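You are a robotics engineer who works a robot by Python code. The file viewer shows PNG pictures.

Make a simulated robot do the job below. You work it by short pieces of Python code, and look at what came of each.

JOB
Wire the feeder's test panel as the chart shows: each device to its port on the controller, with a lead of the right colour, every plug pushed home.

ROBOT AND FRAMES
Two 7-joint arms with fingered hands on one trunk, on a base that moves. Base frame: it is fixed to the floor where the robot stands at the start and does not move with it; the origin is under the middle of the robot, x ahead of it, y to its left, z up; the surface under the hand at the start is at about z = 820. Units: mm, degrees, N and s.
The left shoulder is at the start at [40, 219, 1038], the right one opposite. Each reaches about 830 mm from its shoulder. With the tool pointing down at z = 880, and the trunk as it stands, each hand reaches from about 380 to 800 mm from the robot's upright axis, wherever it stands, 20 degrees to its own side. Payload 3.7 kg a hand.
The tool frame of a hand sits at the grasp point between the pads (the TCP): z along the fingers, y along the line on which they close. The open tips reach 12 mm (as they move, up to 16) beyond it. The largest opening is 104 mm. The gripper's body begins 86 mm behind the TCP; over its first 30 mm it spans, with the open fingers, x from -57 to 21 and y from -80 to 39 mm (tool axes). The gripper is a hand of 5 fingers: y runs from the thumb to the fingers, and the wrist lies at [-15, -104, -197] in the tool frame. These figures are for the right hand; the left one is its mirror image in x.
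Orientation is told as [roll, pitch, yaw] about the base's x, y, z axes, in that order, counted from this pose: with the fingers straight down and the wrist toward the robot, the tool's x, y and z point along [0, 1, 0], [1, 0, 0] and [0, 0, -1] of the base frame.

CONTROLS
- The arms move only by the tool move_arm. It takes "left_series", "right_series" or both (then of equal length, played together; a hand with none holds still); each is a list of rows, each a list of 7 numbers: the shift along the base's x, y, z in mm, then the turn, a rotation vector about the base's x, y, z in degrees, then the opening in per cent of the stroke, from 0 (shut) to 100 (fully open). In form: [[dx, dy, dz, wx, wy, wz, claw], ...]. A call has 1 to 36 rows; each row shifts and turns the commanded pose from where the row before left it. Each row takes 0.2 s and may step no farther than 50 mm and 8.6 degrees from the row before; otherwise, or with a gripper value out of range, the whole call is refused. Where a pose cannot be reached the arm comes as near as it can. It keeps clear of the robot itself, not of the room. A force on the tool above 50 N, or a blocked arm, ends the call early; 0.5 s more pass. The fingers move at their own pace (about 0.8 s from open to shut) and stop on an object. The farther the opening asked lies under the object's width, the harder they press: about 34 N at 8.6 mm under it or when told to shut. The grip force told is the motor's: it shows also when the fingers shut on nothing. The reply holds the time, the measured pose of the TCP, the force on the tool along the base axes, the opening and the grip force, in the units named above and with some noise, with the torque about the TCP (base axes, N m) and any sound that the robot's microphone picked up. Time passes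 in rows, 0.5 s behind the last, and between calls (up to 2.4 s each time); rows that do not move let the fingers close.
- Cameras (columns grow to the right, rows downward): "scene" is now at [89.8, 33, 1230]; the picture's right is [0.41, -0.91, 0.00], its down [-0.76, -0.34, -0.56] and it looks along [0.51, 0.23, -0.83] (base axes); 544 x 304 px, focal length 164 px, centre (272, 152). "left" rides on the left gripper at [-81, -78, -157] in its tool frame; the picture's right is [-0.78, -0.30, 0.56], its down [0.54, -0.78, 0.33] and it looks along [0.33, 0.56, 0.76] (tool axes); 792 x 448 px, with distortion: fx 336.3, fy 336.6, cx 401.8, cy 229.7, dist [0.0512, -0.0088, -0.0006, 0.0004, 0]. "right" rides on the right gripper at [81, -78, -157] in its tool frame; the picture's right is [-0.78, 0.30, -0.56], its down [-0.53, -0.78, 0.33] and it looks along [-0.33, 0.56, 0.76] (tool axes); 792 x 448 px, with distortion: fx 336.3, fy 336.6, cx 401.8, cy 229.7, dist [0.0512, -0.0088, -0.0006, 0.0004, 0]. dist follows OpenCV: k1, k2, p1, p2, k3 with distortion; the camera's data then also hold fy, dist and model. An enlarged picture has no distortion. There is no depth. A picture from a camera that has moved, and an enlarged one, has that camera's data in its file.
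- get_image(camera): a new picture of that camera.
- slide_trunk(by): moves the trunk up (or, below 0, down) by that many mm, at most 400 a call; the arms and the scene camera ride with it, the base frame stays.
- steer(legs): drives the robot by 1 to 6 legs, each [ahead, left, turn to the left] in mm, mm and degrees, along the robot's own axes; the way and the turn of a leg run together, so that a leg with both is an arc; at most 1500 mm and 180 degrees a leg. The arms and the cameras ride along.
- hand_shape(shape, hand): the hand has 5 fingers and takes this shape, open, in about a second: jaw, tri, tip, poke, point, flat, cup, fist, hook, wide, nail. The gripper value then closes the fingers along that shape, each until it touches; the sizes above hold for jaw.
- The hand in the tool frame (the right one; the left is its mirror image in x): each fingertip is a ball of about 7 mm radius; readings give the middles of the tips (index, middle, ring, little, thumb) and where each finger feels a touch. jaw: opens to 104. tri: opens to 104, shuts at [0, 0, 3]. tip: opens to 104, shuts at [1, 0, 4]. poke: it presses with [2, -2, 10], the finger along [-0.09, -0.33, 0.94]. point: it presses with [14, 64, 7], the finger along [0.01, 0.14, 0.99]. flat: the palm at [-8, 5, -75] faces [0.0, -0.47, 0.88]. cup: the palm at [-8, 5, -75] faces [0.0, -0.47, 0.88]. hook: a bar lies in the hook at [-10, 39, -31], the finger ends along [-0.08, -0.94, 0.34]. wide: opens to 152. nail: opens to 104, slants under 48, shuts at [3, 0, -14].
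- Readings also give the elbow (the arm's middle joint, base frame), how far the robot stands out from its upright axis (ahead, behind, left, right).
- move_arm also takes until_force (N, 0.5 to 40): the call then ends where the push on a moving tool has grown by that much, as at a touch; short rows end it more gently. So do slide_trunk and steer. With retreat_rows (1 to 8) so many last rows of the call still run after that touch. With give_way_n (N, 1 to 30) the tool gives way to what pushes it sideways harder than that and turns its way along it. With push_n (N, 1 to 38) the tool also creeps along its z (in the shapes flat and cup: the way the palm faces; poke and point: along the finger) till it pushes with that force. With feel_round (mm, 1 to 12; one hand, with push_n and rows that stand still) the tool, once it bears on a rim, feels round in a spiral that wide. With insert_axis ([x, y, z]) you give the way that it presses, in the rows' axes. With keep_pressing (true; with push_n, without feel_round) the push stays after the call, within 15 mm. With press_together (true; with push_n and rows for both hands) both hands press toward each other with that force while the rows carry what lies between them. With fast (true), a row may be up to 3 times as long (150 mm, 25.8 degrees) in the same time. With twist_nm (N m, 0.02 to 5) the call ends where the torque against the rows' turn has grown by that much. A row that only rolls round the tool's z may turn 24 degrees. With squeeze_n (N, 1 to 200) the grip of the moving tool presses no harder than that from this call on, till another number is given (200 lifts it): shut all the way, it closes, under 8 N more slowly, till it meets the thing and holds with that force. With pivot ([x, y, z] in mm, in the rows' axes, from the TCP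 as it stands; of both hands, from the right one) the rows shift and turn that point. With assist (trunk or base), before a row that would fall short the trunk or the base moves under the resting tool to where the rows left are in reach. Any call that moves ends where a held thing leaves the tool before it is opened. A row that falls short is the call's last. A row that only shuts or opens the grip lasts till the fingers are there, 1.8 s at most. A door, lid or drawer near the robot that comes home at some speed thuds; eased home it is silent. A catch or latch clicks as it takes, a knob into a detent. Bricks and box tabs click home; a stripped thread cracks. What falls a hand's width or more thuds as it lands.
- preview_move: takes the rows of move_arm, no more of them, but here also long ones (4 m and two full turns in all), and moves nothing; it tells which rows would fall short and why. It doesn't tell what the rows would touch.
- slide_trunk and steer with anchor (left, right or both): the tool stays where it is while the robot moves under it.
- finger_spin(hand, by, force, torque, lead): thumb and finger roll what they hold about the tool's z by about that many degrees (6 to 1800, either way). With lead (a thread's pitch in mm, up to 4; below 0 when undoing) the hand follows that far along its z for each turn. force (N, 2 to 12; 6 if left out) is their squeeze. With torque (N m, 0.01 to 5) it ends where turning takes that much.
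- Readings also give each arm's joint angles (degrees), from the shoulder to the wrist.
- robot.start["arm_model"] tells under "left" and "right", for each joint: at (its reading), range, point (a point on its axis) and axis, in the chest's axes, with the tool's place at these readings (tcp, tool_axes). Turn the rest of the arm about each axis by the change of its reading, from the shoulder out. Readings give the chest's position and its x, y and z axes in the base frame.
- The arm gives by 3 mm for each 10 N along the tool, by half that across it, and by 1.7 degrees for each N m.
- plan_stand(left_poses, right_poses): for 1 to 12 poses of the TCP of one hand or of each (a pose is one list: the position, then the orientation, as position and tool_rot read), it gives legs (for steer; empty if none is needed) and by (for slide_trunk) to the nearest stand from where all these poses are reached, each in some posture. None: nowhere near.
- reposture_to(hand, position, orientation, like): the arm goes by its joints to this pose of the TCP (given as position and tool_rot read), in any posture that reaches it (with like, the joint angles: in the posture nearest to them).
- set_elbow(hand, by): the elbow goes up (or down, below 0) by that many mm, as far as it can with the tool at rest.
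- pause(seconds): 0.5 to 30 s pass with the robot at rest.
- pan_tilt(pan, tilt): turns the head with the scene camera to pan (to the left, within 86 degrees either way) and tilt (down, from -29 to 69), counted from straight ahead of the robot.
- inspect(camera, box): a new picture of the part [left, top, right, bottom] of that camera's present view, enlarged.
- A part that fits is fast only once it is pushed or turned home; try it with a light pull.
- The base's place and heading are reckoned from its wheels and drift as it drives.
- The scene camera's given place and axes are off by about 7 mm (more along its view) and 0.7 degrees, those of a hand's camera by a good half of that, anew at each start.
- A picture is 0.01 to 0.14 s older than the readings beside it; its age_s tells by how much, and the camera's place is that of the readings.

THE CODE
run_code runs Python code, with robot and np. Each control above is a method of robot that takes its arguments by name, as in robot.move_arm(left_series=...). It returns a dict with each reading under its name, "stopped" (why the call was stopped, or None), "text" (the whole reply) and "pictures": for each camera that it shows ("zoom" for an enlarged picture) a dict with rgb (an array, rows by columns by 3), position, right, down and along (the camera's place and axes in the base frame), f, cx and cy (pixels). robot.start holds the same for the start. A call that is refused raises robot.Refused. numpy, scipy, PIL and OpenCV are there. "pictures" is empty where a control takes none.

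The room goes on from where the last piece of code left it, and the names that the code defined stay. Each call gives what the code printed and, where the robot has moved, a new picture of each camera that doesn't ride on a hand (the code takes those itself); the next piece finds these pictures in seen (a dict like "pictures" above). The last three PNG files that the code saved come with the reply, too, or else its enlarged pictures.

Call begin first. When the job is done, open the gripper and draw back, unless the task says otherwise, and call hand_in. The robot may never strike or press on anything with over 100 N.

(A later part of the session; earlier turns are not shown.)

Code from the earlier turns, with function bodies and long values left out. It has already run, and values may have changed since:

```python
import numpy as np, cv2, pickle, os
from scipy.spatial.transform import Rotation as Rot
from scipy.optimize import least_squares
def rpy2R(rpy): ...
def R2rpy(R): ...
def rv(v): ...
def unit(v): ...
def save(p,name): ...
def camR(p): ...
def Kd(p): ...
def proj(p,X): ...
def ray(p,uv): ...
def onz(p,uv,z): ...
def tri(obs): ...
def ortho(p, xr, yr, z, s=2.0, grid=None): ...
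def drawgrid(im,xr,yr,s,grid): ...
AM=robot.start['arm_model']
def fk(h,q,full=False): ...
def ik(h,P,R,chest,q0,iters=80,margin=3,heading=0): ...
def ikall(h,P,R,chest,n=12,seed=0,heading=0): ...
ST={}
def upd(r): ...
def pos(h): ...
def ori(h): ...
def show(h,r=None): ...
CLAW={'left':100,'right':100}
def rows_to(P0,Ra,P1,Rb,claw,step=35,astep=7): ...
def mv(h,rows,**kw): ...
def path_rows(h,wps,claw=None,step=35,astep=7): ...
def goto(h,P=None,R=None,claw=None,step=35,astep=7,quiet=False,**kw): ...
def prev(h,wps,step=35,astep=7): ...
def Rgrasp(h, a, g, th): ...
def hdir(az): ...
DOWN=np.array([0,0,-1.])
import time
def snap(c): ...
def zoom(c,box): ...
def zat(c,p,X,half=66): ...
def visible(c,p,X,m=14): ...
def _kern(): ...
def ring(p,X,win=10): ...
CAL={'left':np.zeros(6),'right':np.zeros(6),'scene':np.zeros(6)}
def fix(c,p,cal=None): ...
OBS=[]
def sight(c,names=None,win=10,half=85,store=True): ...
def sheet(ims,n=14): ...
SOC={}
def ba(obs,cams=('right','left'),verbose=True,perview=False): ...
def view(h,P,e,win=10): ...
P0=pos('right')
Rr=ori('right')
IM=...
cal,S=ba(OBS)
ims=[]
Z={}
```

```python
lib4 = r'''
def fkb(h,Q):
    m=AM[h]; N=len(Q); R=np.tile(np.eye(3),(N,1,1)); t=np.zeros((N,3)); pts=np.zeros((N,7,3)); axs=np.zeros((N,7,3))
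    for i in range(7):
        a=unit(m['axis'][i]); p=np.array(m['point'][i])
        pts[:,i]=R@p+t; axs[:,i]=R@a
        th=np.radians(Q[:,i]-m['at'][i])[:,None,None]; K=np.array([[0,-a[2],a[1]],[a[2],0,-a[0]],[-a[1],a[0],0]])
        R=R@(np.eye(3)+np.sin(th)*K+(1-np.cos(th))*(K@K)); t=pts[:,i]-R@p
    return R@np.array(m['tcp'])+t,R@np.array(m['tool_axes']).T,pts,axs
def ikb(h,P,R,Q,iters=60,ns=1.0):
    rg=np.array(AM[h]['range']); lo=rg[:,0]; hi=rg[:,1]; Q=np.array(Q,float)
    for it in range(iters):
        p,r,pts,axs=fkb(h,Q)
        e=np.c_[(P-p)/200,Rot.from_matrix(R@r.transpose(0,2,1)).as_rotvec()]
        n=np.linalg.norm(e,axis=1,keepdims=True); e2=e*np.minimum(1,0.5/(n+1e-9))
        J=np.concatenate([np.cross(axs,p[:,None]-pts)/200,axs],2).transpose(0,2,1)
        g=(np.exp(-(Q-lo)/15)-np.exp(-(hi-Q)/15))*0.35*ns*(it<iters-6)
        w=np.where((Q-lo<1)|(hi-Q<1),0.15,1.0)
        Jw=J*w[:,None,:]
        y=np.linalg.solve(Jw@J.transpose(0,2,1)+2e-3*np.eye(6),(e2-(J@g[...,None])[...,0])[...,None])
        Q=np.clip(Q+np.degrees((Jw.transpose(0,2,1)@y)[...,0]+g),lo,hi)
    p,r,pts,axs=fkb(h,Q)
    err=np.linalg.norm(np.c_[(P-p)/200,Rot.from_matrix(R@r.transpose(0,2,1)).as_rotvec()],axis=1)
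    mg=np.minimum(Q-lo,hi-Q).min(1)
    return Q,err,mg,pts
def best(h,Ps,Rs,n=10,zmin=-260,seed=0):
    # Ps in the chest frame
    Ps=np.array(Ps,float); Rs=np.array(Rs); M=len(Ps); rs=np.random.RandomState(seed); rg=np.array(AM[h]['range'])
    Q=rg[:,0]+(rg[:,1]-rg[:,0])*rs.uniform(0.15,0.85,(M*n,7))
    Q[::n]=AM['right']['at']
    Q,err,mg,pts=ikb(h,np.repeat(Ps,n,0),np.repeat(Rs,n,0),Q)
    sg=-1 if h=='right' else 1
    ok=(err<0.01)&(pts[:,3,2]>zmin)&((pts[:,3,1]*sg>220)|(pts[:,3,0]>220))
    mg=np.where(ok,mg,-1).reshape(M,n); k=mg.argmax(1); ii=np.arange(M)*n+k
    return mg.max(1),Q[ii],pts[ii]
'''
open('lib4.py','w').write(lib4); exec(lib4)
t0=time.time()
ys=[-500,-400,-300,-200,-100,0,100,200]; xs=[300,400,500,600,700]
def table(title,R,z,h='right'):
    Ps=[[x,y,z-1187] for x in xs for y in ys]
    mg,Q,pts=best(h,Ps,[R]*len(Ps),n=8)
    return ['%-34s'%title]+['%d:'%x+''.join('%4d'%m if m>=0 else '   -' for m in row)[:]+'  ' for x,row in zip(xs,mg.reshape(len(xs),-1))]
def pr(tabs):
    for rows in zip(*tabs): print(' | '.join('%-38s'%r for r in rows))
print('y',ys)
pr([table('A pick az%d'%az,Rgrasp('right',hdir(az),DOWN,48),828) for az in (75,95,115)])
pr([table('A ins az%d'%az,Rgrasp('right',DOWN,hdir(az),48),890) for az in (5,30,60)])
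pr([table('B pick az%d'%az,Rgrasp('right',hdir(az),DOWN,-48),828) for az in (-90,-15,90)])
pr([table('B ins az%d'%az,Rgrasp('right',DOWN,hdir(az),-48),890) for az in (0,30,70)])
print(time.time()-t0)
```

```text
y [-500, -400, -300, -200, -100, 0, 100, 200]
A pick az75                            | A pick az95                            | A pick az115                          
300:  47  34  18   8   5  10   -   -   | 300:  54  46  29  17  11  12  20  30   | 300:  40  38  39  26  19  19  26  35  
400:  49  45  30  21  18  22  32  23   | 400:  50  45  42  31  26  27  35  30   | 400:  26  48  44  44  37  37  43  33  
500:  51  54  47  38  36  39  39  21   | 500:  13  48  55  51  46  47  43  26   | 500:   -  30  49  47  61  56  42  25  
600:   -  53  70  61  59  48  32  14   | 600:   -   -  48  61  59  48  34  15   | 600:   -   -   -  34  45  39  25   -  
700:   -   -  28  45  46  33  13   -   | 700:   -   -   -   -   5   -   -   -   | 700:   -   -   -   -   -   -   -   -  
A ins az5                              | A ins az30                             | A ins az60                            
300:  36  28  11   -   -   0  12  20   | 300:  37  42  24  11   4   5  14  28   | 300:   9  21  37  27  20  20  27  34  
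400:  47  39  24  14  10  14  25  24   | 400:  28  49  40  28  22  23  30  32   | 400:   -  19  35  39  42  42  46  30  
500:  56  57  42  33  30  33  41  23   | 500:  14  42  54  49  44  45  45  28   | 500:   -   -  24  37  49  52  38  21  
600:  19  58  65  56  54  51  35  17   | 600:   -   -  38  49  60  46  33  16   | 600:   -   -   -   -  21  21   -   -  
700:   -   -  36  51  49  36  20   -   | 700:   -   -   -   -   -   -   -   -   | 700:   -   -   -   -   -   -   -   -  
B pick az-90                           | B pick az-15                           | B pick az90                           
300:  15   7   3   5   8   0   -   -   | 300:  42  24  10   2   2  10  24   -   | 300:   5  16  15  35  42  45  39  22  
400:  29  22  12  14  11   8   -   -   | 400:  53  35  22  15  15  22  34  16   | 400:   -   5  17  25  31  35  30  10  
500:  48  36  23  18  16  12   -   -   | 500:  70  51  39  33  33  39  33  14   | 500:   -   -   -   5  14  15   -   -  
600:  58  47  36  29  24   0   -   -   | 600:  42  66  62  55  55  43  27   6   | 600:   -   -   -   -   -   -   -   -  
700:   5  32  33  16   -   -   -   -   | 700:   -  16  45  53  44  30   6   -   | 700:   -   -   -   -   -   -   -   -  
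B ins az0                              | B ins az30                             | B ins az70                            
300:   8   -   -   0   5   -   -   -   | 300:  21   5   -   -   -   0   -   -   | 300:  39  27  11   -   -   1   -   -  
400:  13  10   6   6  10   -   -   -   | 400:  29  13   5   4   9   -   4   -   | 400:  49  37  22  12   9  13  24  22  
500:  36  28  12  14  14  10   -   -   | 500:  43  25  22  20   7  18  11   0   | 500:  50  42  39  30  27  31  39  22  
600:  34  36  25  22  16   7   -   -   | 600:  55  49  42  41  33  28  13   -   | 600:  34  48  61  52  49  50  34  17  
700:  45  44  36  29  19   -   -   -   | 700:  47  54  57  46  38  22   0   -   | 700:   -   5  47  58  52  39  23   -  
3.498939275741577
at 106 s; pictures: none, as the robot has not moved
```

```python
lib5 = r'''
from scipy.ndimage import map_coordinates
from scipy.optimize import minimize
PROF=np.array([[0,3.6],[1,4.5],[10.99,4.5],[11,7.25],[23,7.25],[23.01,7.0],[44,7.0],[44.01,5.0],[56,3.2]])
def prad(s): return np.where((s<0)|(s>56),0,np.interp(s,PROF[:,0],PROF[:,1]))
def plug_pts(p,T,a,smin=0):
    # T tip, a unit vector toward the tip
    O=p['position']; v=O-T; vp=v-(v@a)*a; d=np.linalg.norm(vp); e1=vp/d; e2=np.cross(a,e1)
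    P=[];D=[]
    s=np.r_[np.arange(1.5,10.6,1.0),np.arange(11.5,44,1.5),np.arange(45,56,1.5)]; r=prad(s)
    for sg in(1,-1):
        P.append(T-s[:,None]*a+r[:,None]*((r/d)[:,None]*e1+sg*np.sqrt(1-(r/d)**2)[:,None]*e2)); D.append(np.tile(a,(len(s),1)))
    ca=v@a
    def arc(s,r,ph):
        ph=np.radians(ph)[:,None]; P.append(T-s*a+r*(np.cos(ph)*e1+np.sin(ph)*e2)); D.append(-np.sin(ph)*e1+np.cos(ph)*e2)
    fr=np.linspace(-75,75,13); bk=fr+180
    arc(23.0,7.26,fr); arc(23.0,7.26,fr+3)
    if ca>0: arc(0,3.7,bk); arc(11,7.25,bk); arc(44,7.0,fr); arc(56,3.2,fr[::2])
    else: arc(0.5,4.3,fr); arc(11,7.25,fr); arc(44,7.0,bk); arc(56,3.2,bk[::2])
    P=np.concatenate(P); D=np.concatenate(D)
    u=O-P; u/=np.linalg.norm(u,axis=1,keepdims=True)
    q=P[:,None]+u[:,None]*np.arange(1,30,1.5)[None,:,None]-T
    ss=-(q@a); rr=np.linalg.norm(q+ss[...,None]*a,axis=2)
    vis=~(rr<prad(ss)-0.35).any(1)&(-(P-T)@a>=smin)
    uv=proj(p,P); t=proj(p,P+0.2*D)-uv; t/=np.linalg.norm(t,axis=1,keepdims=True)+1e-9
    return uv,np.c_[-t[:,1],t[:,0]],vis
def grads(p,T,mm):
    ppm=p['f']/((T-p['position'])@p['along']); sg=max(0.8,mm*ppm)
    g=cv2.GaussianBlur(np.sqrt(np.asarray(p['rgb'],np.float32)+8)*16,(0,0),sg)
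    return cv2.Sobel(g,cv2.CV_32F,1,0)*sg/8*2.5,cv2.Sobel(g,cv2.CV_32F,0,1)*sg/8*2.5
def pscore(p,G,T,a,smin=0):
    uv,n,vis=plug_pts(p,T,a,smin); m=uv.astype(np.float32)[None]
    H,W=G[0].shape[:2]
    x=np.clip(uv[:,0],0,W-1.001); y=np.clip(uv[:,1],0,H-1.001); i=y.astype(int); j=x.astype(int); fy=(y-i)[:,None]; fx=(x-j)[:,None]
    vis=vis&(uv[:,0]>1)&(uv[:,0]<W-2)&(uv[:,1]>1)&(uv[:,1]<H-2)
    gx,gy=[g[i,j]*(1-fx)*(1-fy)+g[i,j+1]*fx*(1-fy)+g[i+1,j]*(1-fx)*fy+g[i+1,j+1]*fx*fy for g in G]
    gn=np.sqrt(((gx*n[:,:1]+gy*n[:,1:])**2).mean(1)); gt=np.sqrt(((gx*n[:,1:]-gy*n[:,:1])**2).mean(1))
    e=np.maximum(gn-1.0*gt,0)
    return (vis*e/(e+20)).sum()
def pfit(pics,fun,x0,sig,prior=None,n0=300,smin=0,seed=0):
    # fun(x)->(T,a)
    x0=np.array(x0,float); sig=np.array(sig,float); rs=np.random.RandomState(seed)
    T0,_=fun(x0)
    def mk(mm):
        Gs=[grads(p,T0,mm) for p in pics]
        def f(x):
            T,a=fun(x); c=-sum(pscore(p,G,T,a,smin) for p,G in zip(pics,Gs))
            return c+(0.5*(((x-x0)/prior)**2).sum() if prior is not None else 0)
        return f
    f=mk(0.9); X=x0+rs.randn(n0,len(x0))*sig; X[0]=x0
    c=np.array([f(x) for x in X]); X=X[np.argsort(c)[:4]]
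    def nm(f,x,st,it): 
        return minimize(f,x,method='Nelder-Mead',options=dict(initial_simplex=np.r_[[x],x+np.diag(st)],maxfev=it,xatol=0.03,fatol=0.03))
    st=np.minimum(sig*0.4,1.5)
    X=[nm(f,x,st,30*len(x0)).x for x in X]
    f=mk(0.3); rr=[nm(f,x,st*0.5,40*len(x0)) for x in X]; r=min(rr,key=lambda r:r.fun)
    return r.x,-r.fun
def pdraw(p,T,a,size=380,span=48,extra=()):
    im=np.ascontiguousarray(p['rgb']).astype(np.uint8); c=proj(p,T-26*a)[0]
    ppm=p['f']/((T-p['position'])@p['along']); k=size/(2*span*ppm)
    M=np.array([[k,0,size/2-k*c[0]],[0,k,size/2-k*c[1]]]); im=cv2.warpAffine(im,M,(size,size),flags=cv2.INTER_CUBIC)
    uv,n,vis=plug_pts(p,T,a)
    for u in (uv[vis]-c)*k+size/2: cv2.circle(im,(int(u[0]*8),int(u[1]*8)),6,(255,0,255),-1,cv2.LINE_AA,3)
    for X in extra:
        for u in (proj(p,X)-c)*k+size/2: cv2.circle(im,(int(u[0]*8),int(u[1]*8)),7,(0,255,255),-1,cv2.LINE_AA,3)
    return im
def circ(X,r=9.3,n=24):
    t=np.linspace(0,2*np.pi,n,endpoint=False); return np.asarray(X)+r*np.c_[np.cos(t),np.sin(t),0*t]
def axdir(az,el): return np.cos(np.radians(el))*hdir(az)+np.array([0,0,np.sin(np.radians(el))])
ZP=827.2
def fit_table(pics,G,az,sp=3,sa=6,free=False,n0=300):
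    # G: point 33 mm behind the tip
    if free:
        fun=lambda x:(x[:3]+33*axdir(x[3],x[4]),axdir(x[3],x[4]))
        x,s=pfit(pics,fun,[G[0],G[1],G[2] if len(G)>2 else ZP,az,0],[sp,sp,1.5,sa,2],n0=n0)
    else:
        fun=lambda x:(np.array([x[0],x[1],ZP])+33*hdir(x[2]),hdir(x[2]))
        x,s=pfit(pics,fun,[G[0],G[1],az],[sp,sp,sa],n0=n0)
    T,a=fun(x); return T,a,x,s
'''
open('lib5.py','w').write(lib5); exec(lib5)
t0=time.time(); ims=[]
for G in ([382,186],[343,179]):
    T,a,x,s=fit_table([Z['left'],Z['right']],G,98,free=True); print(x,s)
    ims+=[pdraw(Z[c],T,a,span=36) for c in Z]
    for c in Z: print(c,fit_table([Z[c]],G,98)[2:])
save(np.concatenate(ims,1),'a.png'); print(time.time()-t0)
```

```text
[382.57 185.77 829.43 100.02   1.04] 140.56540930352776
left (array([383.22, 185.07, 100.  ]), np.float64(74.434308627662))
right (array([382.73, 186.96,  99.81]), np.float64(71.84019095478556))
[343.32 178.9  829.92  99.78  -0.76] 139.7695696389373
left (array([343.85, 178.13,  99.9 ]), np.float64(76.75372393897453))
right (array([343.22, 180.16,  99.82]), np.float64(72.12117457905916))
23.587817430496216
at 106 s; pictures: a.png
```

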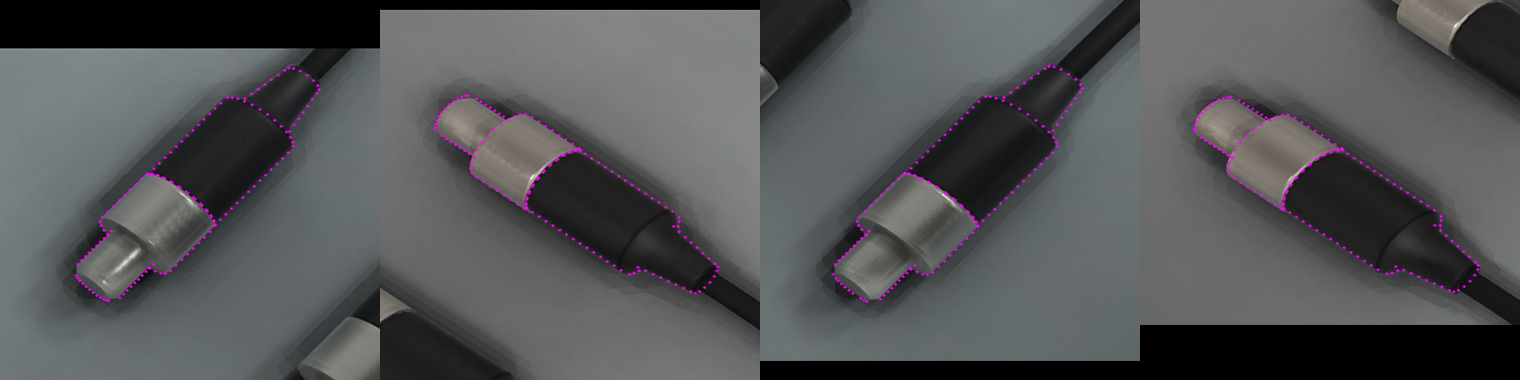

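```python
def reloc(cams=('left','right'),win=16,names=None,apply=True,minS=1.4):
    A=[];B=[];IM=[]
    for c in cams:
        o,ims=sight(c,names,win=win,store=False,half=110); IM+=ims
        for k,(X,s) in o.items():
            if s>minS: A.append(SOC[k][:2]); B.append(X[:2])
        if o: print(c,np.median([X-SOC[k] for k,(X,s) in o.items()],axis=0),len(o))
    A=np.array(A);B=np.array(B); c0=A.mean(0)
    def T(x,A): 
        R=rv([0,0,x[2]])[:2,:2]; return (A-c0)@R.T+c0+x[:2]
    s=least_squares(lambda x:np.r_[(T(x,A)-B).ravel(),x[2]*0.2],[0,0,0],loss='cauchy',f_scale=1.0)
    print('reloc',s.x,'n',len(A),'res',np.median(np.linalg.norm(T(s.x,A)-B,axis=1)))
    if apply:
        for k in SOC: SOC[k]=np.r_[T(s.x,SOC[k][None,:2])[0],SOC[k][2]]
    return IM
r=upd(robot.steer(legs=[[0,0,4.4],[0,250,0]])); print(r['stopped'],r['robot x, y, heading'],r['stands out']); show('right',r); show('left')
upd(robot.pause(seconds=1))
upd(robot.pan_tilt(pan=0,tilt=55))
IM=reloc(); save(sheet(IM),'a.png')
```

```text
None [-23.6, 241.6, 5.1] [461.0, 324.0, 587.0, 437.0]
right t 109.5 P [378.6, 281.1, 1041.4] rpy [15.1, 5.0, 24.9] F [-0.5, 0.0, -0.3] T [-0.01, -0.04, -0.01] w 10.8 gf 0.0 q [79.1, 31.4, -68.4, 122.7, 65.1, -84.1, 72.7] 
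left t 109.5 P [329.0, 616.4, 1057.5] rpy [-10.1, -0.2, -4.6] F [0.5, -0.4, -0.7] T [0.02, 0.0, -0.01] w 11.3 gf 0.0 q [18.6, 115.0, -21.6, 126.4, 106.0, -37.0, 20.5] 
left [-1.62 -0.5   0.  ] 7
right [-1.06 -1.94  0.  ] 3
reloc [-1.58 -0.89 -0.05] n 10 res 0.7541303936349424
at 112 s; pictures: scene, a.png
```

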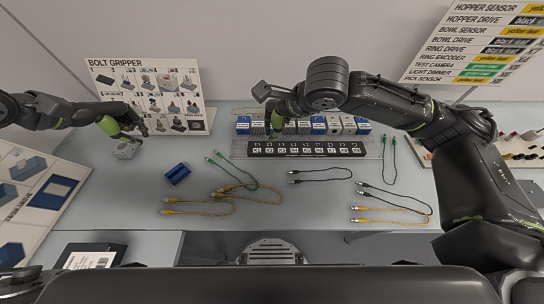

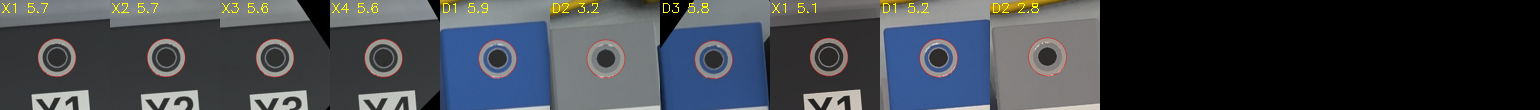

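```python
def settle(h,P,R,tol=0.6,n=4,claw=None):
    for i in range(n):
        d=np.asarray(P)-pos(h); w=Rot.from_matrix(R@ori(h).T).as_rotvec(degrees=True)
        if np.linalg.norm(d)<tol and np.linalg.norm(w)<0.6: break
        c=CLAW[h] if claw is None else claw
        k=max(2,int(np.ceil(np.linalg.norm(d)/10)))
        r=mv(h,[[float(x) for x in np.r_[d/k,w/k,c]]]*k+[[0,0,0,0,0,0,c]])
        if r['stopped']: show(h,r); break
    return np.asarray(P)-pos(h)
Rp=Rgrasp('right',hdir(100),DOWN,50)
print(R2rpy(Rp))
print(prev('right',[([290,130,930],Rp),([290,130,830],Rp)])['text'])
goto('right',[290,130,930],Rp,claw=24)
goto('right',[290,130,860],Rp,step=20)
print(settle('right',[290,130,850],Rp)); show('right'); print(ST['right_fingertips'])
r=mv('right',[[0,0,-3,0,0,0,24]]*10,until_force=3); show('right',r)
r=upd(robot.pause(seconds=0.6)); show('right',r); print(r['right_fingertips'])
print(pos('right')+np.array(r['right_fingertips'])@ori('right').T)
pL=snap('left'); pS=snap('scene')
save(zat('scene',pS,pos('right')+[0,-40,30],50),'a.png'); save(snap('right'),'r.png')
```

```text
[40.  0. 10.]
right hand would fall short: row 4, 5, 6 (row 4: joint 4 at its end (1 is at the shoulder); short by 17.0 mm and 2.0 degrees; another posture of the arm reaches the last pose; with assist the robot looks for a place from which the rows are in reach)
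right fingertips at the last pose, as now bent (base frame): [[301.0, 135.0, 829.0], [292.0, 93.0, 861.0], [292.0, 75.0, 857.0], [294.0, 62.0, 856.0], [277.0, 130.0, 829.0]]
right t 112.9 P [327.4, 188.5, 974.6] rpy [30.2, 1.4, 16.0] F [0.0, -0.3, 0.5] T [-0.03, 0.03, 0.03] w 23.9 gf 0.2 q [54.5, 62.3, -65.0, 143.8, 49.6, -60.2, 81.5] 
   > right hand out of reach, approached as far as the arm can: row 4 (row 4: joint 4 at its end (1 is at the shoulder); short by 12.0 mm and 2.0 degrees)
   > right joints allow a turn about the tool's z of: [0.0, -30.0]
right t 114.7 P [288.6, 130.0, 859.9] rpy [40.2, -0.3, 10.2] F [1.5, -0.6, 0.6] T [-0.01, 0.02, 0.0] w 23.9 gf 0.0 q [18.1, 77.9, -65.5, 137.4, 5.9, -24.0, 102.8] 
   > right joints allow a turn about the tool's z of: [30.0, -310.0]
[-0.3 -0.3 -0.3]
right t 117.1 P [290.3, 130.3, 850.3] rpy [39.7, 0.1, 9.8] F [0.6, -0.4, 0.5] T [0.0, 0.01, 0.0] w 23.9 gf 0.0 q [18.0, 76.5, -65.9, 135.9, 6.2, -24.4, 101.9] 
   > right joints allow a turn about the tool's z of: [120.0, -360.0]
[[-0.3, 19.1, 4.0], [-9.4, -4.4, -47.0], [-25.1, -6.2, -54.5], [-36.7, -8.0, -62.1], [0.7, -19.4, 2.9]]
right t 119.2 P [291.0, 130.9, 831.6] rpy [39.7, 0.1, 9.8] F [0.3, -0.3, 0.6] T [-0.01, -0.02, -0.06] w 24.1 gf 0.1 q [18.6, 74.7, -68.7, 133.2, 1.8, -23.3, 104.7] STOP:stopped in row 8 (right hand): the force on the tool changed by as much as was asked; the commanded pose now lies on the row's line, as far along as the tool got
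   > right_touch: [-, -, -, -, [-6.1, -21.5, 11.8]]
   > right joints allow a turn about the tool's z of: [120.0, -330.0]
   > stopped in row 8 (right hand): the force on the tool changed by as much as was asked; the commanded pose now lies on the row's line, as far along as the tool got
right t 119.8 P [291.1, 130.4, 831.3] rpy [39.7, 0.1, 9.8] F [0.0, 0.4, 0.7] T [0.02, 0.02, -0.01] w 24.1 gf 0.0 q [18.5, 74.8, -68.6, 133.1, 1.7, -23.1, 104.8] 
   > right_touch: [-, -, -, -, [-4.7, -22.5, 12.0]]
[[-0.3, 19.1, 4.0], [-9.4, -4.4, -47.0], [-25.1, -6.2, -54.5], [-36.7, -8.0, -62.1], [1.6, -19.9, 3.0]]
[[309.52 135.94 828.  ]
 [293.16  92.95 861.46]
 [294.25  76.02 857.21]
 [294.82  62.13 855.65]
 [270.95 130.11 830.05]]
at 120 s; pictures: scene, a.png, r.png
```

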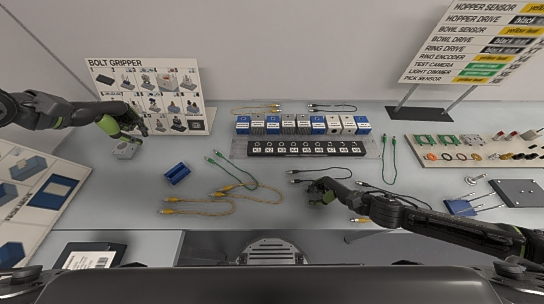

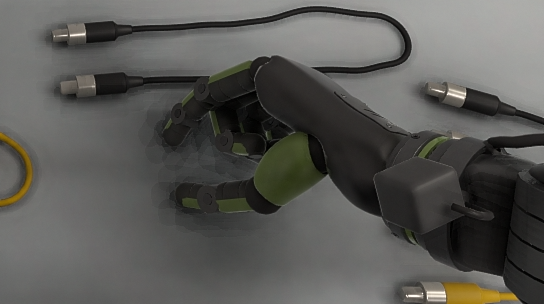

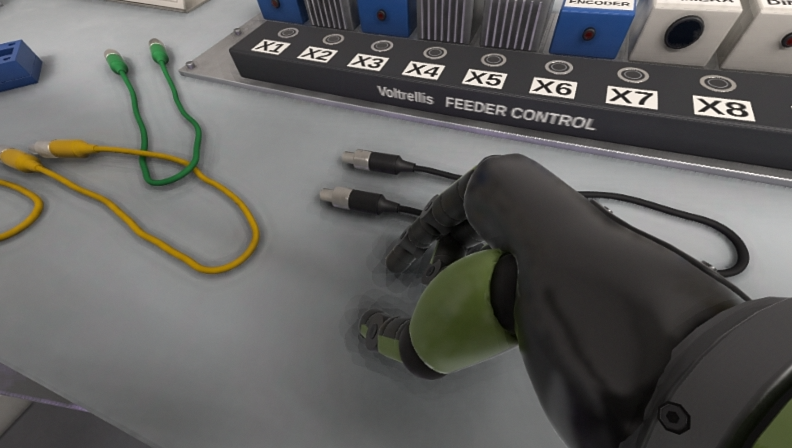

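```python
print(ST['right_elbow'])
GP=np.array([0.5,0,3.5])
def safe_go(h,wps,claw=None,step=35,astep=7,quiet=False,**kw):
    pv=prev(h,wps,step,astep)
    if not pv['text'].startswith('every row'):
        print('PREVIEW:',pv['text'].split('\n')[0]); raise RuntimeError('not reachable')
    r=mv(h,path_rows(h,wps,claw,step,astep),**kw)
    if not quiet or r['stopped']: show(h,r); print('   elbow',r[h+'_elbow'])
    if r['stopped']: raise RuntimeError('stopped')
    return r
safe_go('right',[([291,130,875],None),(np.array([381,185,868]),Rp)],claw=21,step=25)
print(settle('right',[381,185,860],Rp))
def look(c,X,half=66,wait=0):
    if wait: upd(robot.pause(seconds=wait))
    p=snap(c); return fix(c,zat(c,fix(c,p),X,half))
z=look('right',[381,185,830],90)
T,a,x,s=fit_table([z],[381,185],100); print(x,s)
tips=pos('right')+np.array(ST['right_fingertips'])[[0,4]]@ori('right').T
save(np.concatenate([pdraw(z,T,a,447,extra=[tips]),z['rgb']],1),'a.png')
```

```text
[104.3, -268.4, 1096.2]
right t 121.8 P [379.1, 183.9, 869.2] rpy [40.2, -0.1, 10.3] F [-0.3, 0.0, -0.2] T [0.0, -0.01, -0.01] w 23.4 gf 0.0 q [39.2, 61.6, -71.0, 125.3, 31.2, -32.7, 85.6] 
   > right joints allow a turn about the tool's z of: [120.0, -360.0]
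   elbow [173.8, -228.4, 1063.4]
[-0.9  0.7 -1.4]
[382.97 184.5   99.68] 48.43878975925334
at 125 s; pictures: scene, a.png
```

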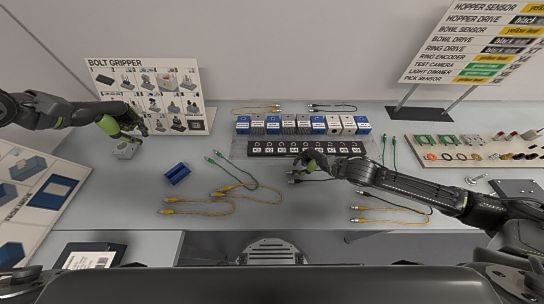

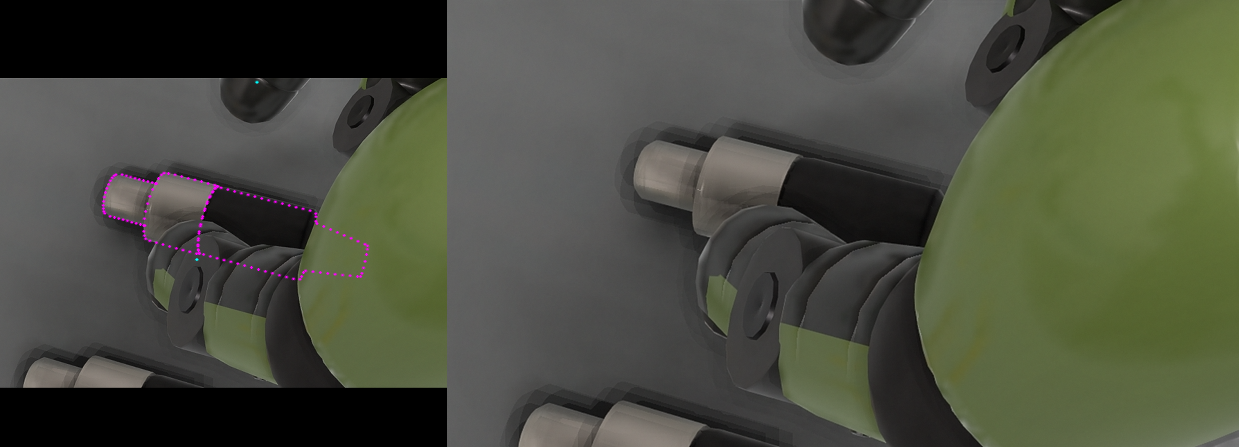

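```python
G=T-34*a; Rp=Rgrasp('right',a,DOWN,50); Pg=G-Rp@GP; print(Pg)
print(settle('right',[Pg[0],Pg[1],846],Rp))
d=np.r_[Pg[:2],829]-pos('right')
r=mv('right',[[float(x) for x in np.r_[d/7,0,0,0,21]]]*7,until_force=2.5); show('right',r)
z1=look('right',G,90,0.5); print(pos('right')-Pg)
r=mv('right',[[0,0,0,0,0,0,0]]*2,squeeze_n=15); show('right',r); print(r['right_fingertips'])
z2=look('right',G,90,0.5)
save(np.concatenate([z1['rgb'],z2['rgb']],1),'a.png')
```

```text
[383.58 180.92 829.56]
[ 1.48  0.42 -2.7 ]
right t 129.9 P [384.7, 180.2, 831.6] rpy [40.1, 0.6, 9.7] F [0.0, 0.5, 0.3] T [0.01, 0.05, 0.01] w 23.2 gf 0.0 q [35.3, 59.2, -71.1, 119.6, 28.5, -28.9, 84.7] STOP:stopped in row 7 (right hand): the force on the tool changed by as much as was asked; the commanded pose now lies on the row's line, as far along as the tool got
   > right_touch: [-, -, -, -, [-5.2, -20.4, 12.1]]
   > right joints allow a turn about the tool's z of: [130.0, -330.0]
   > stopped in row 7 (right hand): the force on the tool changed by as much as was asked; the commanded pose now lies on the row's line, as far along as the tool got
[ 1.12 -0.62  2.24]
right t 132.1 P [384.8, 180.2, 831.6] rpy [40.1, 0.6, 9.7] F [1.4, 0.1, 0.0] T [-0.01, -0.01, -0.03] w 11.9 gf 7.1 q [35.2, 59.2, -71.1, 119.6, 28.5, -28.9, 84.7] 
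   > right_touch: [[0.8, 8.3, 3.0], -, -, -, [0.4, -7.0, 4.2]]
   > right joints allow a turn about the tool's z of: [130.0, -330.0]
[[0.5, 13.2, 3.5], [-7.8, -2.5, -54.5], [-24.9, -7.6, -62.8], [-36.9, -6.9, -67.5], [0.4, -11.8, 3.1]]
at 133 s; pictures: scene, a.png
```

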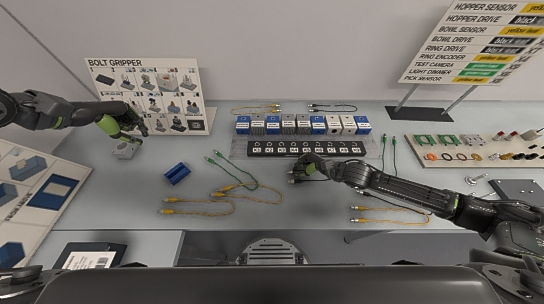

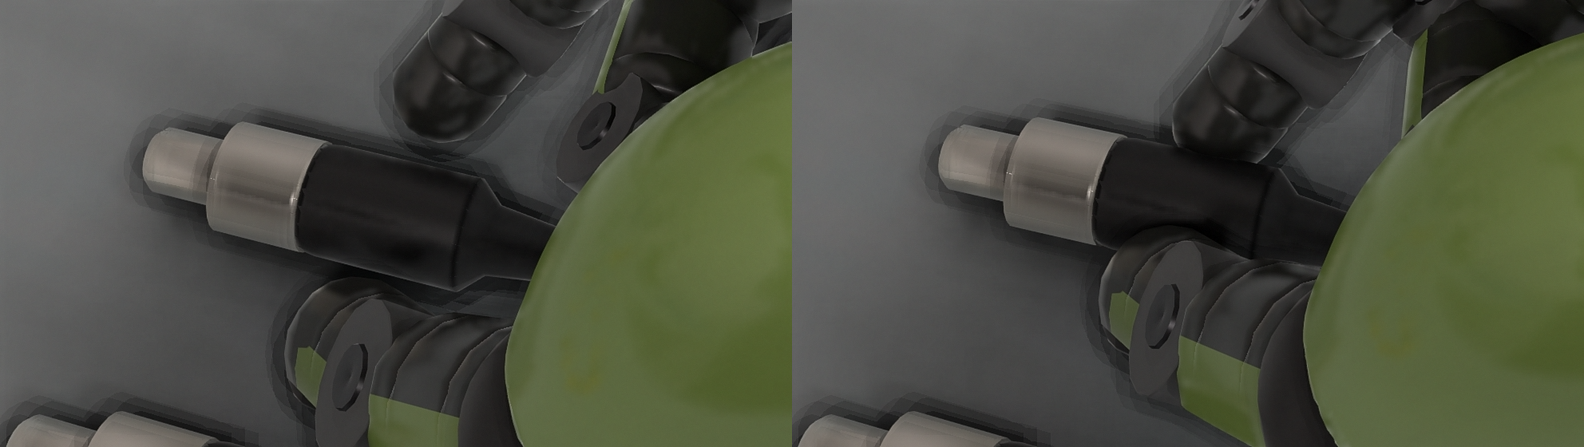

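```python
r=mv('right',[[0,0,0,0,0,0,0]]*3,squeeze_n=25); show('right',r)
r=mv('right',[[0,0,8,0,0,0,0]]*6); show('right',r); print(r['right_fingertips'])
def hand_fun(h):
    P,R=pos(h),ori(h); sg=1 if h=='right' else -1
    def loc(x):
        # x: grasp point (tool frame) 34 mm behind tip (3), theta, out-of-plane angle
        a=np.array([sg*np.sin(np.radians(x[3]))*np.cos(np.radians(x[4])),np.sin(np.radians(x[4])),np.cos(np.radians(x[3]))*np.cos(np.radians(x[4]))])
        return x[:3]+34*a,a
    def fun(x):
        T,a=loc(x); return P+R@T,R@a
    return fun,loc
upd(robot.pause(seconds=0.5))
fun,loc=hand_fun('right')
x0=[0,0.7,5,50,0]
z=look('right',fun(np.array(x0,float))[0]-20*fun(np.array(x0,float))[1],80)
x,s=pfit([z],fun,x0,[2,0.7,2,6,3],prior=np.array([3,0.7,3,10,4])); print(x,s)
T,a=fun(x); print(T,a)
zs=look('scene',T,45)
save(np.concatenate([pdraw(z,T,a,447),pdraw(zs,T,a,447,span=80)],1),'a.png')
```

```text
right t 133.3 P [384.9, 180.1, 831.5] rpy [40.1, 0.5, 9.7] F [0.4, -0.3, 0.3] T [0.0, -0.02, -0.02] w 11.3 gf 11.7 q [35.2, 59.2, -71.1, 119.6, 28.5, -28.9, 84.7] 
   > right_touch: [[2.1, 7.7, 5.0], -, -, -, [0.1, -6.7, 3.2]]
   > right joints allow a turn about the tool's z of: [130.0, -330.0]
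right t 135.0 P [385.2, 181.6, 880.3] rpy [40.0, 0.6, 9.8] F [0.0, 0.1, -1.1] T [0.0, 0.0, 0.03] w 11.6 gf 10.9 q [40.4, 62.1, -69.6, 125.8, 35.3, -34.3, 83.9] 
   > right_touch: [[0.8, 8.0, 2.8], -, -, -, [1.8, -5.7, 2.8]]
   > right joints allow a turn about the tool's z of: [120.0, -360.0]
[[0.4, 12.5, 2.5], [-8.5, -2.4, -59.3], [-25.0, -4.2, -66.2], [-36.6, -6.4, -70.9], [1.8, -12.7, 2.4]]
[-0.68  0.92  6.55 52.11  0.68] 51.28519714886219
[380.23 219.15 876.06] [-0.16  0.99  0.04]
at 136 s; pictures: scene, a.png
```

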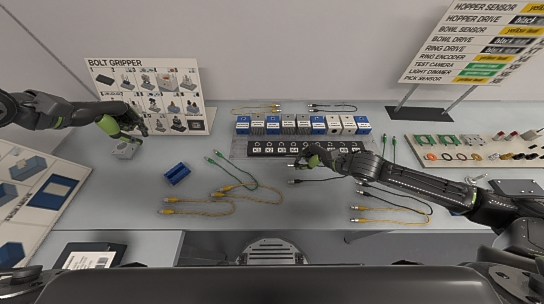

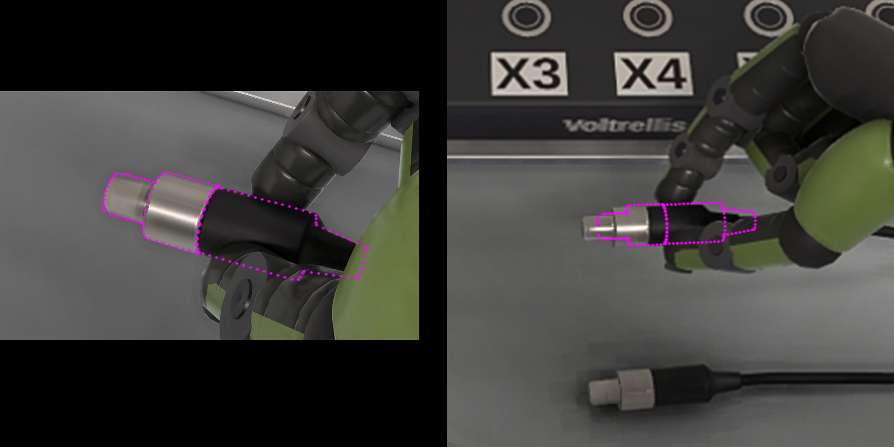

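```python
HX=x.copy()
def Rins(h,aloc,az):
    # hand orientation with the held plug's axis straight down, fingers toward az
    g=unit(np.array([0,0,1.])-aloc*aloc[2]); A=np.array([aloc,g,np.cross(aloc,g)]).T
    B=np.array([DOWN,hdir(az),np.cross(DOWN,hdir(az))]).T
    return B@A.T
Tl,al=loc(HX); Ri=Rins('right',al,25); print(R2rpy(Ri),np.degrees(Rot.from_matrix(Ri@ori('right').T).magnitude()))
wps=[([400,200,930],None),([455,290,950],Ri)]
print(prev('right',wps)['text'])
```

```text
[-52.11   0.68 115.53] 131.253923673862
every row is in reach
right fingertips at the last pose, as now bent (base frame): [[450.0, 300.0, 949.0], [417.0, 269.0, 994.0], [422.0, 270.0, 1012.0], [426.0, 270.0, 1024.0], [460.0, 278.0, 948.0]]
at 136 s; pictures: scene
```

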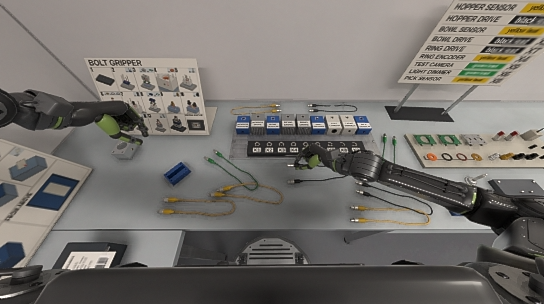

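```python
safe_go('right',wps,step=25,astep=6)
print(ST['right_fingertips'])
safe_go('left',[([440,520,1000],rpy2R([-25,-10,-25]))])
upd(robot.pause(seconds=0.6))
pl=snap('left'); pr_=snap('right')
save(np.concatenate([pl['rgb'],pr_['rgb']],1),'a.png')
fun,loc=hand_fun('right'); T,a=fun(HX)
zr=look('right',T-20*a,80); zl=look('left',T-20*a,80)
x,s=pfit([zr],fun,HX,[2,0.7,2,6,3],prior=np.array([3,0.7,3,10,4])); print(x,s)
x2,s=pfit([zr,zl],fun,x,[2,1.5,2,4,3],prior=np.array([3,3,3,10,4])); print(x2,s)
T,a=fun(x2); print(T,a)
save(np.concatenate([pdraw(zr,T,a,447),pdraw(zl,T,a,447)],1),'b.png')
```

```text
right t 141.1 P [454.7, 289.7, 950.8] rpy [-52.1, 0.6, 116.0] F [0.6, 0.4, 0.4] T [0.0, 0.0, -0.03] w 11.4 gf 11.3 q [89.9, 39.9, -111.7, 115.5, 33.4, -15.6, -13.1] 
   > right_touch: [[0.8, 8.0, 2.6], -, -, -, [1.3, -8.0, 3.6]]
   > right joints allow a turn about the tool's z of: [110.0, -30.0]
   elbow [309.0, -136.8, 1187.5]
[[0.4, 12.5, 2.5], [-8.5, -2.4, -59.3], [-25.0, -4.2, -66.2], [-36.6, -6.4, -70.9], [0.9, -11.9, 3.0]]
left t 143.3 P [440.8, 521.0, 1000.4] rpy [-25.0, -10.0, -24.8] F [-0.3, 0.3, -1.2] T [0.01, -0.02, -0.01] w 11.3 gf 0.1 q [-59.3, 113.0, 43.0, 103.2, 143.6, -27.6, -26.8] 
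   > right_touch: [[0.6, 6.8, 2.7], -, -, -, [1.5, -6.3, 3.1]]
   > left joints allow a turn about the tool's z of: [20.0, -40.0]
   elbow [97.9, 762.2, 1253.1]
[-0.44  1.32  6.85 51.23  0.27] 62.06567169763569
[-0.14  0.42  5.63 50.52  1.44] 100.67900184717685
[459.07 292.88 913.39] [ 0.02  0.03 -1.  ]
at 144 s; pictures: scene, a.png, b.png
```

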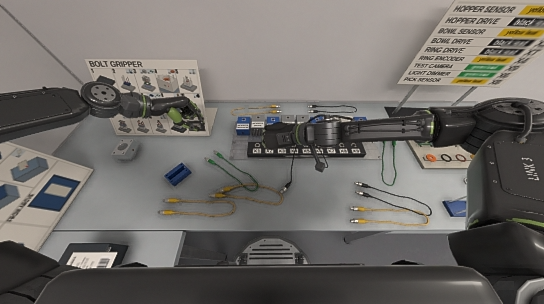

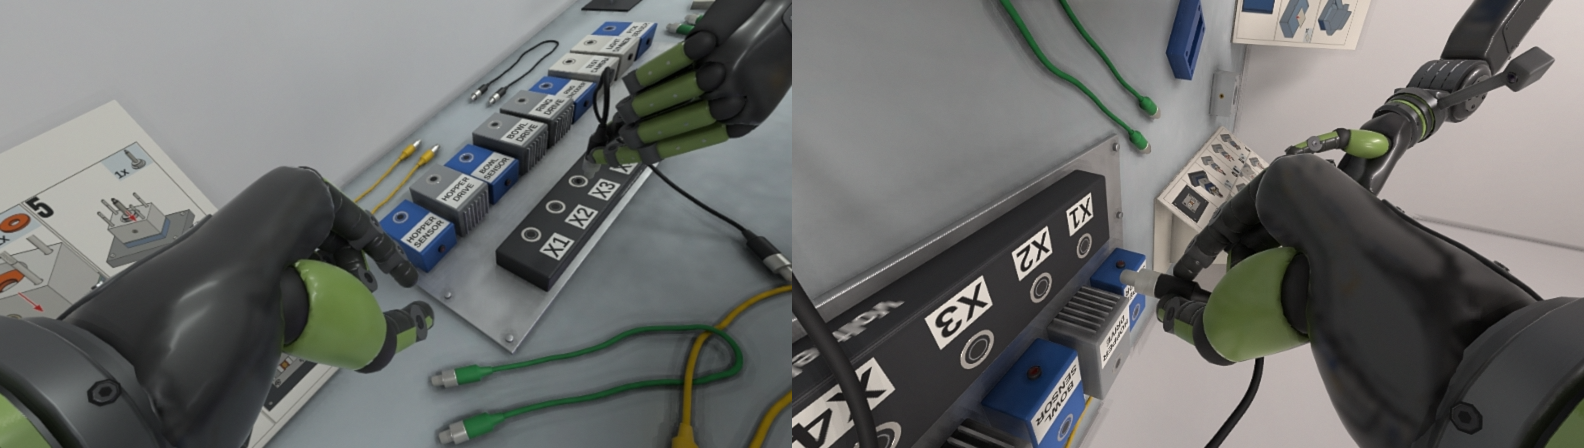

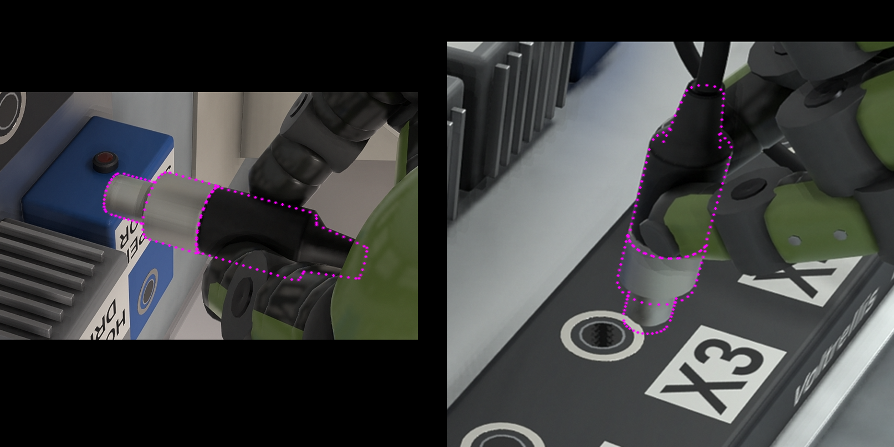

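```python
lib6 = r'''
GP=np.array([0.5,0,3.5])
def other(h): return 'left' if h=='right' else 'right'
def tip_pose(h,hx,tipw,az,R=None):
    Tl,al=hand_fun(h)[1](np.array(hx,float)); R=Rins(h,al,az) if R is None else R
    return np.asarray(tipw)-R@Tl,R
def hover_measure(h,hx,name,cams=None,half=80,fn='a.png',n0=150):
    cams=cams or [h,other(h)]
    upd(robot.pause(seconds=0.5))
    fun,loc=hand_fun(h); T0,a0=fun(np.array(hx,float)); S=SOC[name]; pics=[]; dl={}
    for c in cams:
        z=look(c,0.5*(S+T0-25*a0),half if c!='scene' else 45)
        Xn,s,im=ring(z,S,win=4 if c!='scene' else 9); d=Xn-S
        if s<0.7: print('  weak ring',c,round(s,2),d); d=d*0
        else: print('  ring',c,round(s,2),d)
        z=dict(z); z['position']=z['position']-d; pics.append(z); dl[c]=d
    def f2(x):
        T,a=fun(x); return T-dl.get(h,0),a
    pri=np.array([3,2.0,3,8,3]) if len(cams)>1 else np.array([2,0.5,2,6,2])
    x,s=pfit(pics,f2,hx,[1.5,1,1.5,3,2],prior=pri,n0=n0)
    T,a=f2(x); print('  hx',x,'score %.0f'%s,'tip-socket',T-S,'axis',a)
    save(np.concatenate([pdraw(z,T,a,400,span=50,extra=[circ(S)]) for z in pics],1),fn)
    return x,T-S,a
'''
open('lib6.py','w').write(lib6); exec(lib6)
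HX=x2.copy()
P,R=tip_pose('right',HX,SOC['X1']+[0,0,12],25)
safe_go('right',[(P+[0,0,25],R),(P,R)],step=15)
HX,e,a=hover_measure('right',HX,'X1')
```

```text
right t 146.1 P [478.4, 340.2, 903.3] rpy [-50.5, 1.5, 115.9] F [-1.1, 0.3, -0.1] T [0.04, -0.01, -0.02] w 11.4 gf 11.3 q [85.5, 28.4, -111.0, 103.3, 33.8, -15.3, -12.8] 
   > right_touch: [[0.9, 6.4, 3.6], -, -, -, [0.4, -7.5, 2.8]]
   > right joints allow a turn about the tool's z of: [90.0, -30.0]
   elbow [334.3, -81.9, 1155.4]
  ring right 3.74 [1.09 0.57 0.  ]
  ring left 4.29 [ 2.14 -2.06  0.  ]
  hx [-1.05  1.13  4.55 50.83 -0.29] score 99 tip-socket [-1.   -1.2  12.34] axis [ 0.01 -0.03 -1.  ]
at 147 s; pictures: scene, a.png
```

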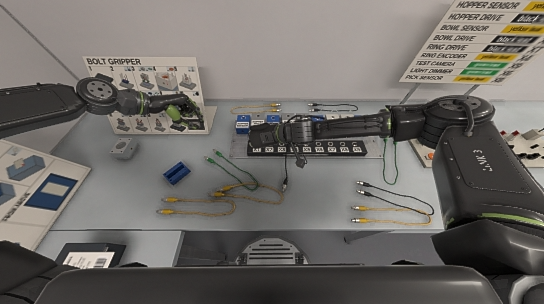

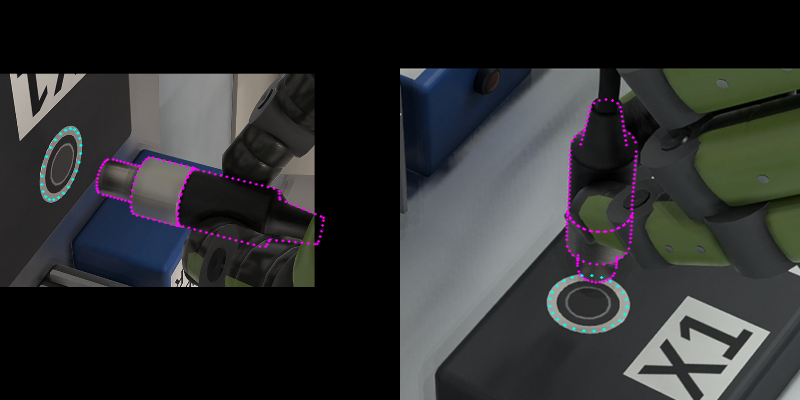

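```python
def nudge(h,d,w=(0,0,0),n=None,hold=1,**kw):
    d=np.asarray(d,float); n=n or max(1,int(np.ceil(np.linalg.norm(d)/3)))
    c=CLAW[h]
    return mv(h,[[float(x) for x in np.r_[d/n,np.asarray(w)/n,c]]]*n+[[0,0,0,0,0,0,c]]*hold,**kw)
r=mv('right',[[0,0,0,0,0,0,0]]*3,squeeze_n=40); show('right',r)
P0=pos('right')
r=nudge('right',[-e[0],-e[1],3-e[2]]); show('right',r); print(pos('right')-P0)
HX,e,a=hover_measure('right',HX,'X1')
```

```text
right t 147.3 P [478.4, 340.3, 903.4] rpy [-50.6, 1.6, 116.0] F [1.1, -0.5, -0.3] T [0.02, 0.0, 0.0] w 11.1 gf 15.4 q [85.5, 28.4, -111.0, 103.3, 33.8, -15.3, -12.8] 
   > right_touch: [[3.5, 7.0, 3.7], -, -, -, [-1.3, -6.2, 3.5]]
   > right joints allow a turn about the tool's z of: [90.0, -30.0]
right t 148.9 P [478.3, 340.8, 896.6] rpy [-50.6, 1.6, 116.0] F [-0.1, 0.4, -0.9] T [0.02, -0.02, 0.0] w 9.4 gf 15.4 q [83.8, 28.2, -110.6, 102.4, 32.7, -15.1, -13.0] 
   > right_touch: [[2.5, 5.5, 5.2], -, -, -, [2.6, -5.1, 3.3]]
   > right joints allow a turn about the tool's z of: [90.0, -30.0]
[-0.1  0.5 -6.8]
  ring right 2.13 [2.01 1.39 0.  ]
  ring left 2.1 [ 2.14 -2.03  0.  ]
  hx [ 2.09 -0.85  6.01 52.18  6.17] score 63 tip-socket [-4.07 -0.82  2.46] axis [-0.06  0.06 -1.  ]
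at 150 s; pictures: scene, a.png
```

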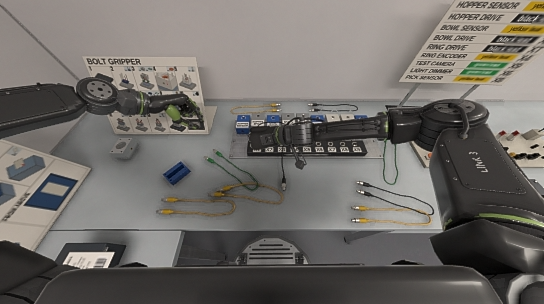

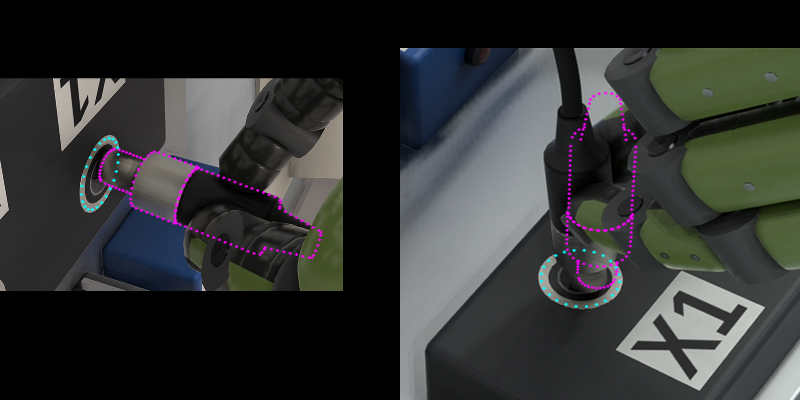

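```python
r=mv('right',[[0,0,0,0,0,0,0]]*2,squeeze_n=20); show('right',r); print(r['right_fingertips'])
r=nudge('right',[0,0,8]); show('right',r); print(r['right_fingertips'])
def hover_measure(h,hx,name,cams=None,half=80,fn='a.png',n0=150,wide=1.0):
    cams=cams or [h,other(h)]
    upd(robot.pause(seconds=0.5))
    fun,loc=hand_fun(h); T0,a0=fun(np.array(hx,float)); S=SOC[name]; pics=[]; dl={}
    for c in cams:
        z=look(c,0.5*(S+T0-45*a0),half if c!='scene' else 45)
        Xn,s,im=ring(z,S,win=4 if c!='scene' else 9); d=Xn-S
        if s<0.7: print('  weak ring',c,round(s,2),d); d=d*0
        else: print('  ring',c,round(s,2),d)
        z=dict(z); z['position']=z['position']-d; pics.append(z); dl[c]=d
    def f2(x):
        T,a=fun(x); return T-dl.get(h,0),a
    pri=np.array([3,2.0,3,8,3])*wide if len(cams)>1 else np.array([2,0.5,2,6,2])*wide
    x,s=pfit(pics,f2,hx,np.array([1.5,1,1.5,3,2])*wide,prior=pri,n0=int(n0*wide**2))
    T,a=f2(x); print('  hx',x,'score %.0f'%s,'tip-socket',T-S,'axis',a)
    save(np.concatenate([pdraw(z,T,a,400,span=50,extra=[circ(S)]) for z in pics],1),fn)
    return x,T-S,a
HX,e,a=hover_measure('right',[-3,0,9,58,3],'X1',wide=2.5)
```

```text
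right t 150.4 P [478.5, 340.5, 896.6] rpy [-50.5, 1.6, 115.9] F [0.9, -0.7, -0.8] T [0.01, -0.02, 0.0] w 9.5 gf 9.2 q [83.8, 28.2, -110.6, 102.4, 32.8, -15.1, -13.0] 
   > right_touch: [[0.8, 6.0, 5.2], -, -, -, [2.6, -4.7, 4.0]]
   > right joints allow a turn about the tool's z of: [90.0, -30.0]
[[0.9, 10.0, 2.7], [-8.5, -2.4, -59.3], [-25.0, -4.2, -66.2], [-36.6, -6.4, -70.9], [4.2, -9.5, 2.2]]
right t 151.3 P [477.7, 342.1, 903.4] rpy [-50.4, 1.4, 116.0] F [-0.7, 0.7, -0.1] T [-0.01, -0.03, 0.04] w 9.1 gf 8.8 q [85.2, 28.1, -110.9, 102.9, 33.7, -15.3, -12.8] 
   > right_touch: [[0.8, 6.4, 4.5], -, -, -, [0.6, -5.5, 3.8]]
   > right joints allow a turn about the tool's z of: [90.0, -30.0]
[[0.9, 10.0, 2.7], [-8.5, -2.4, -59.3], [-25.0, -4.2, -66.2], [-36.6, -6.4, -70.9], [3.7, -10.4, 2.8]]
  ring right 3.74 [ 1.03 -0.09  0.  ]
  ring left 3.23 [ 2.14 -1.98  0.  ]
  hx [-1.08 -0.31  9.5  55.52  7.32] score 104 tip-socket [-1.9   4.61  9.65] axis [-0.12  0.05 -0.99]
at 152 s; pictures: scene, a.png
```

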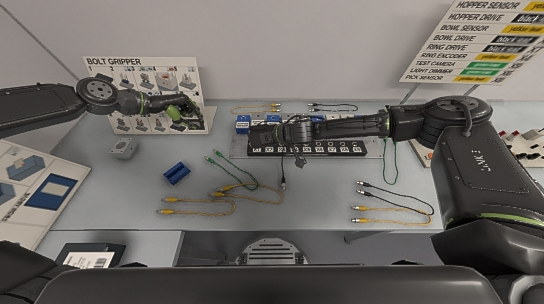

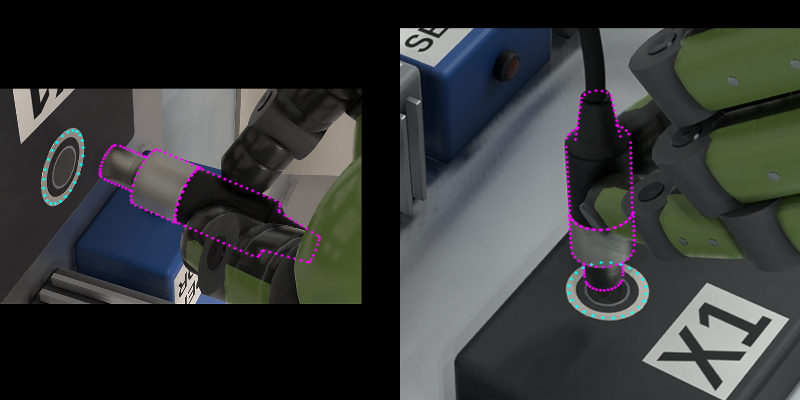

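```python
def align(h,e,a,zt,**kw):
    # e: tip minus socket now; a: present axis; brings the tip to height zt with the axis upright
    w=np.cross(a,DOWN); w=unit(w)*np.degrees(np.arcsin(np.linalg.norm(w))) if np.linalg.norm(w)>0.02 else np.zeros(3)
    Tw,_=hand_fun(h)[0](HX); arm=pos(h)-Tw
    d=np.array([0,0,zt])-e+rv(w)@arm-arm
    n=max(2,int(np.ceil(np.linalg.norm(d)/3)),int(np.ceil(np.linalg.norm(w)/2)))
    return nudge(h,d,w,n=n,**kw)
r=align('right',e,a,7); show('right',r)
HX,e,a=hover_measure('right',HX,'X1',wide=1.3)
```

```text
right t 153.0 P [475.6, 339.6, 900.7] rpy [-55.4, 7.0, 115.7] F [-0.3, 0.1, -0.5] T [0.01, 0.04, -0.04] w 9.0 gf 9.1 q [81.0, 28.7, -107.3, 105.9, 25.2, -22.9, -14.1] 
   > right_touch: [[0.4, 5.6, 5.1], -, -, -, [0.2, -5.0, 3.8]]
   > right joints allow a turn about the tool's z of: [90.0, -40.0]
  ring right 3.64 [1.14 0.74 0.  ]
  ring left 3.95 [ 2.16 -2.07  0.  ]
  hx [-2.21  0.14  9.79 55.9   4.43] score 109 tip-socket [ 1.53 -1.44  8.04] axis [ 0.01 -0.04 -1.  ]
at 154 s; pictures: scene, a.png
```

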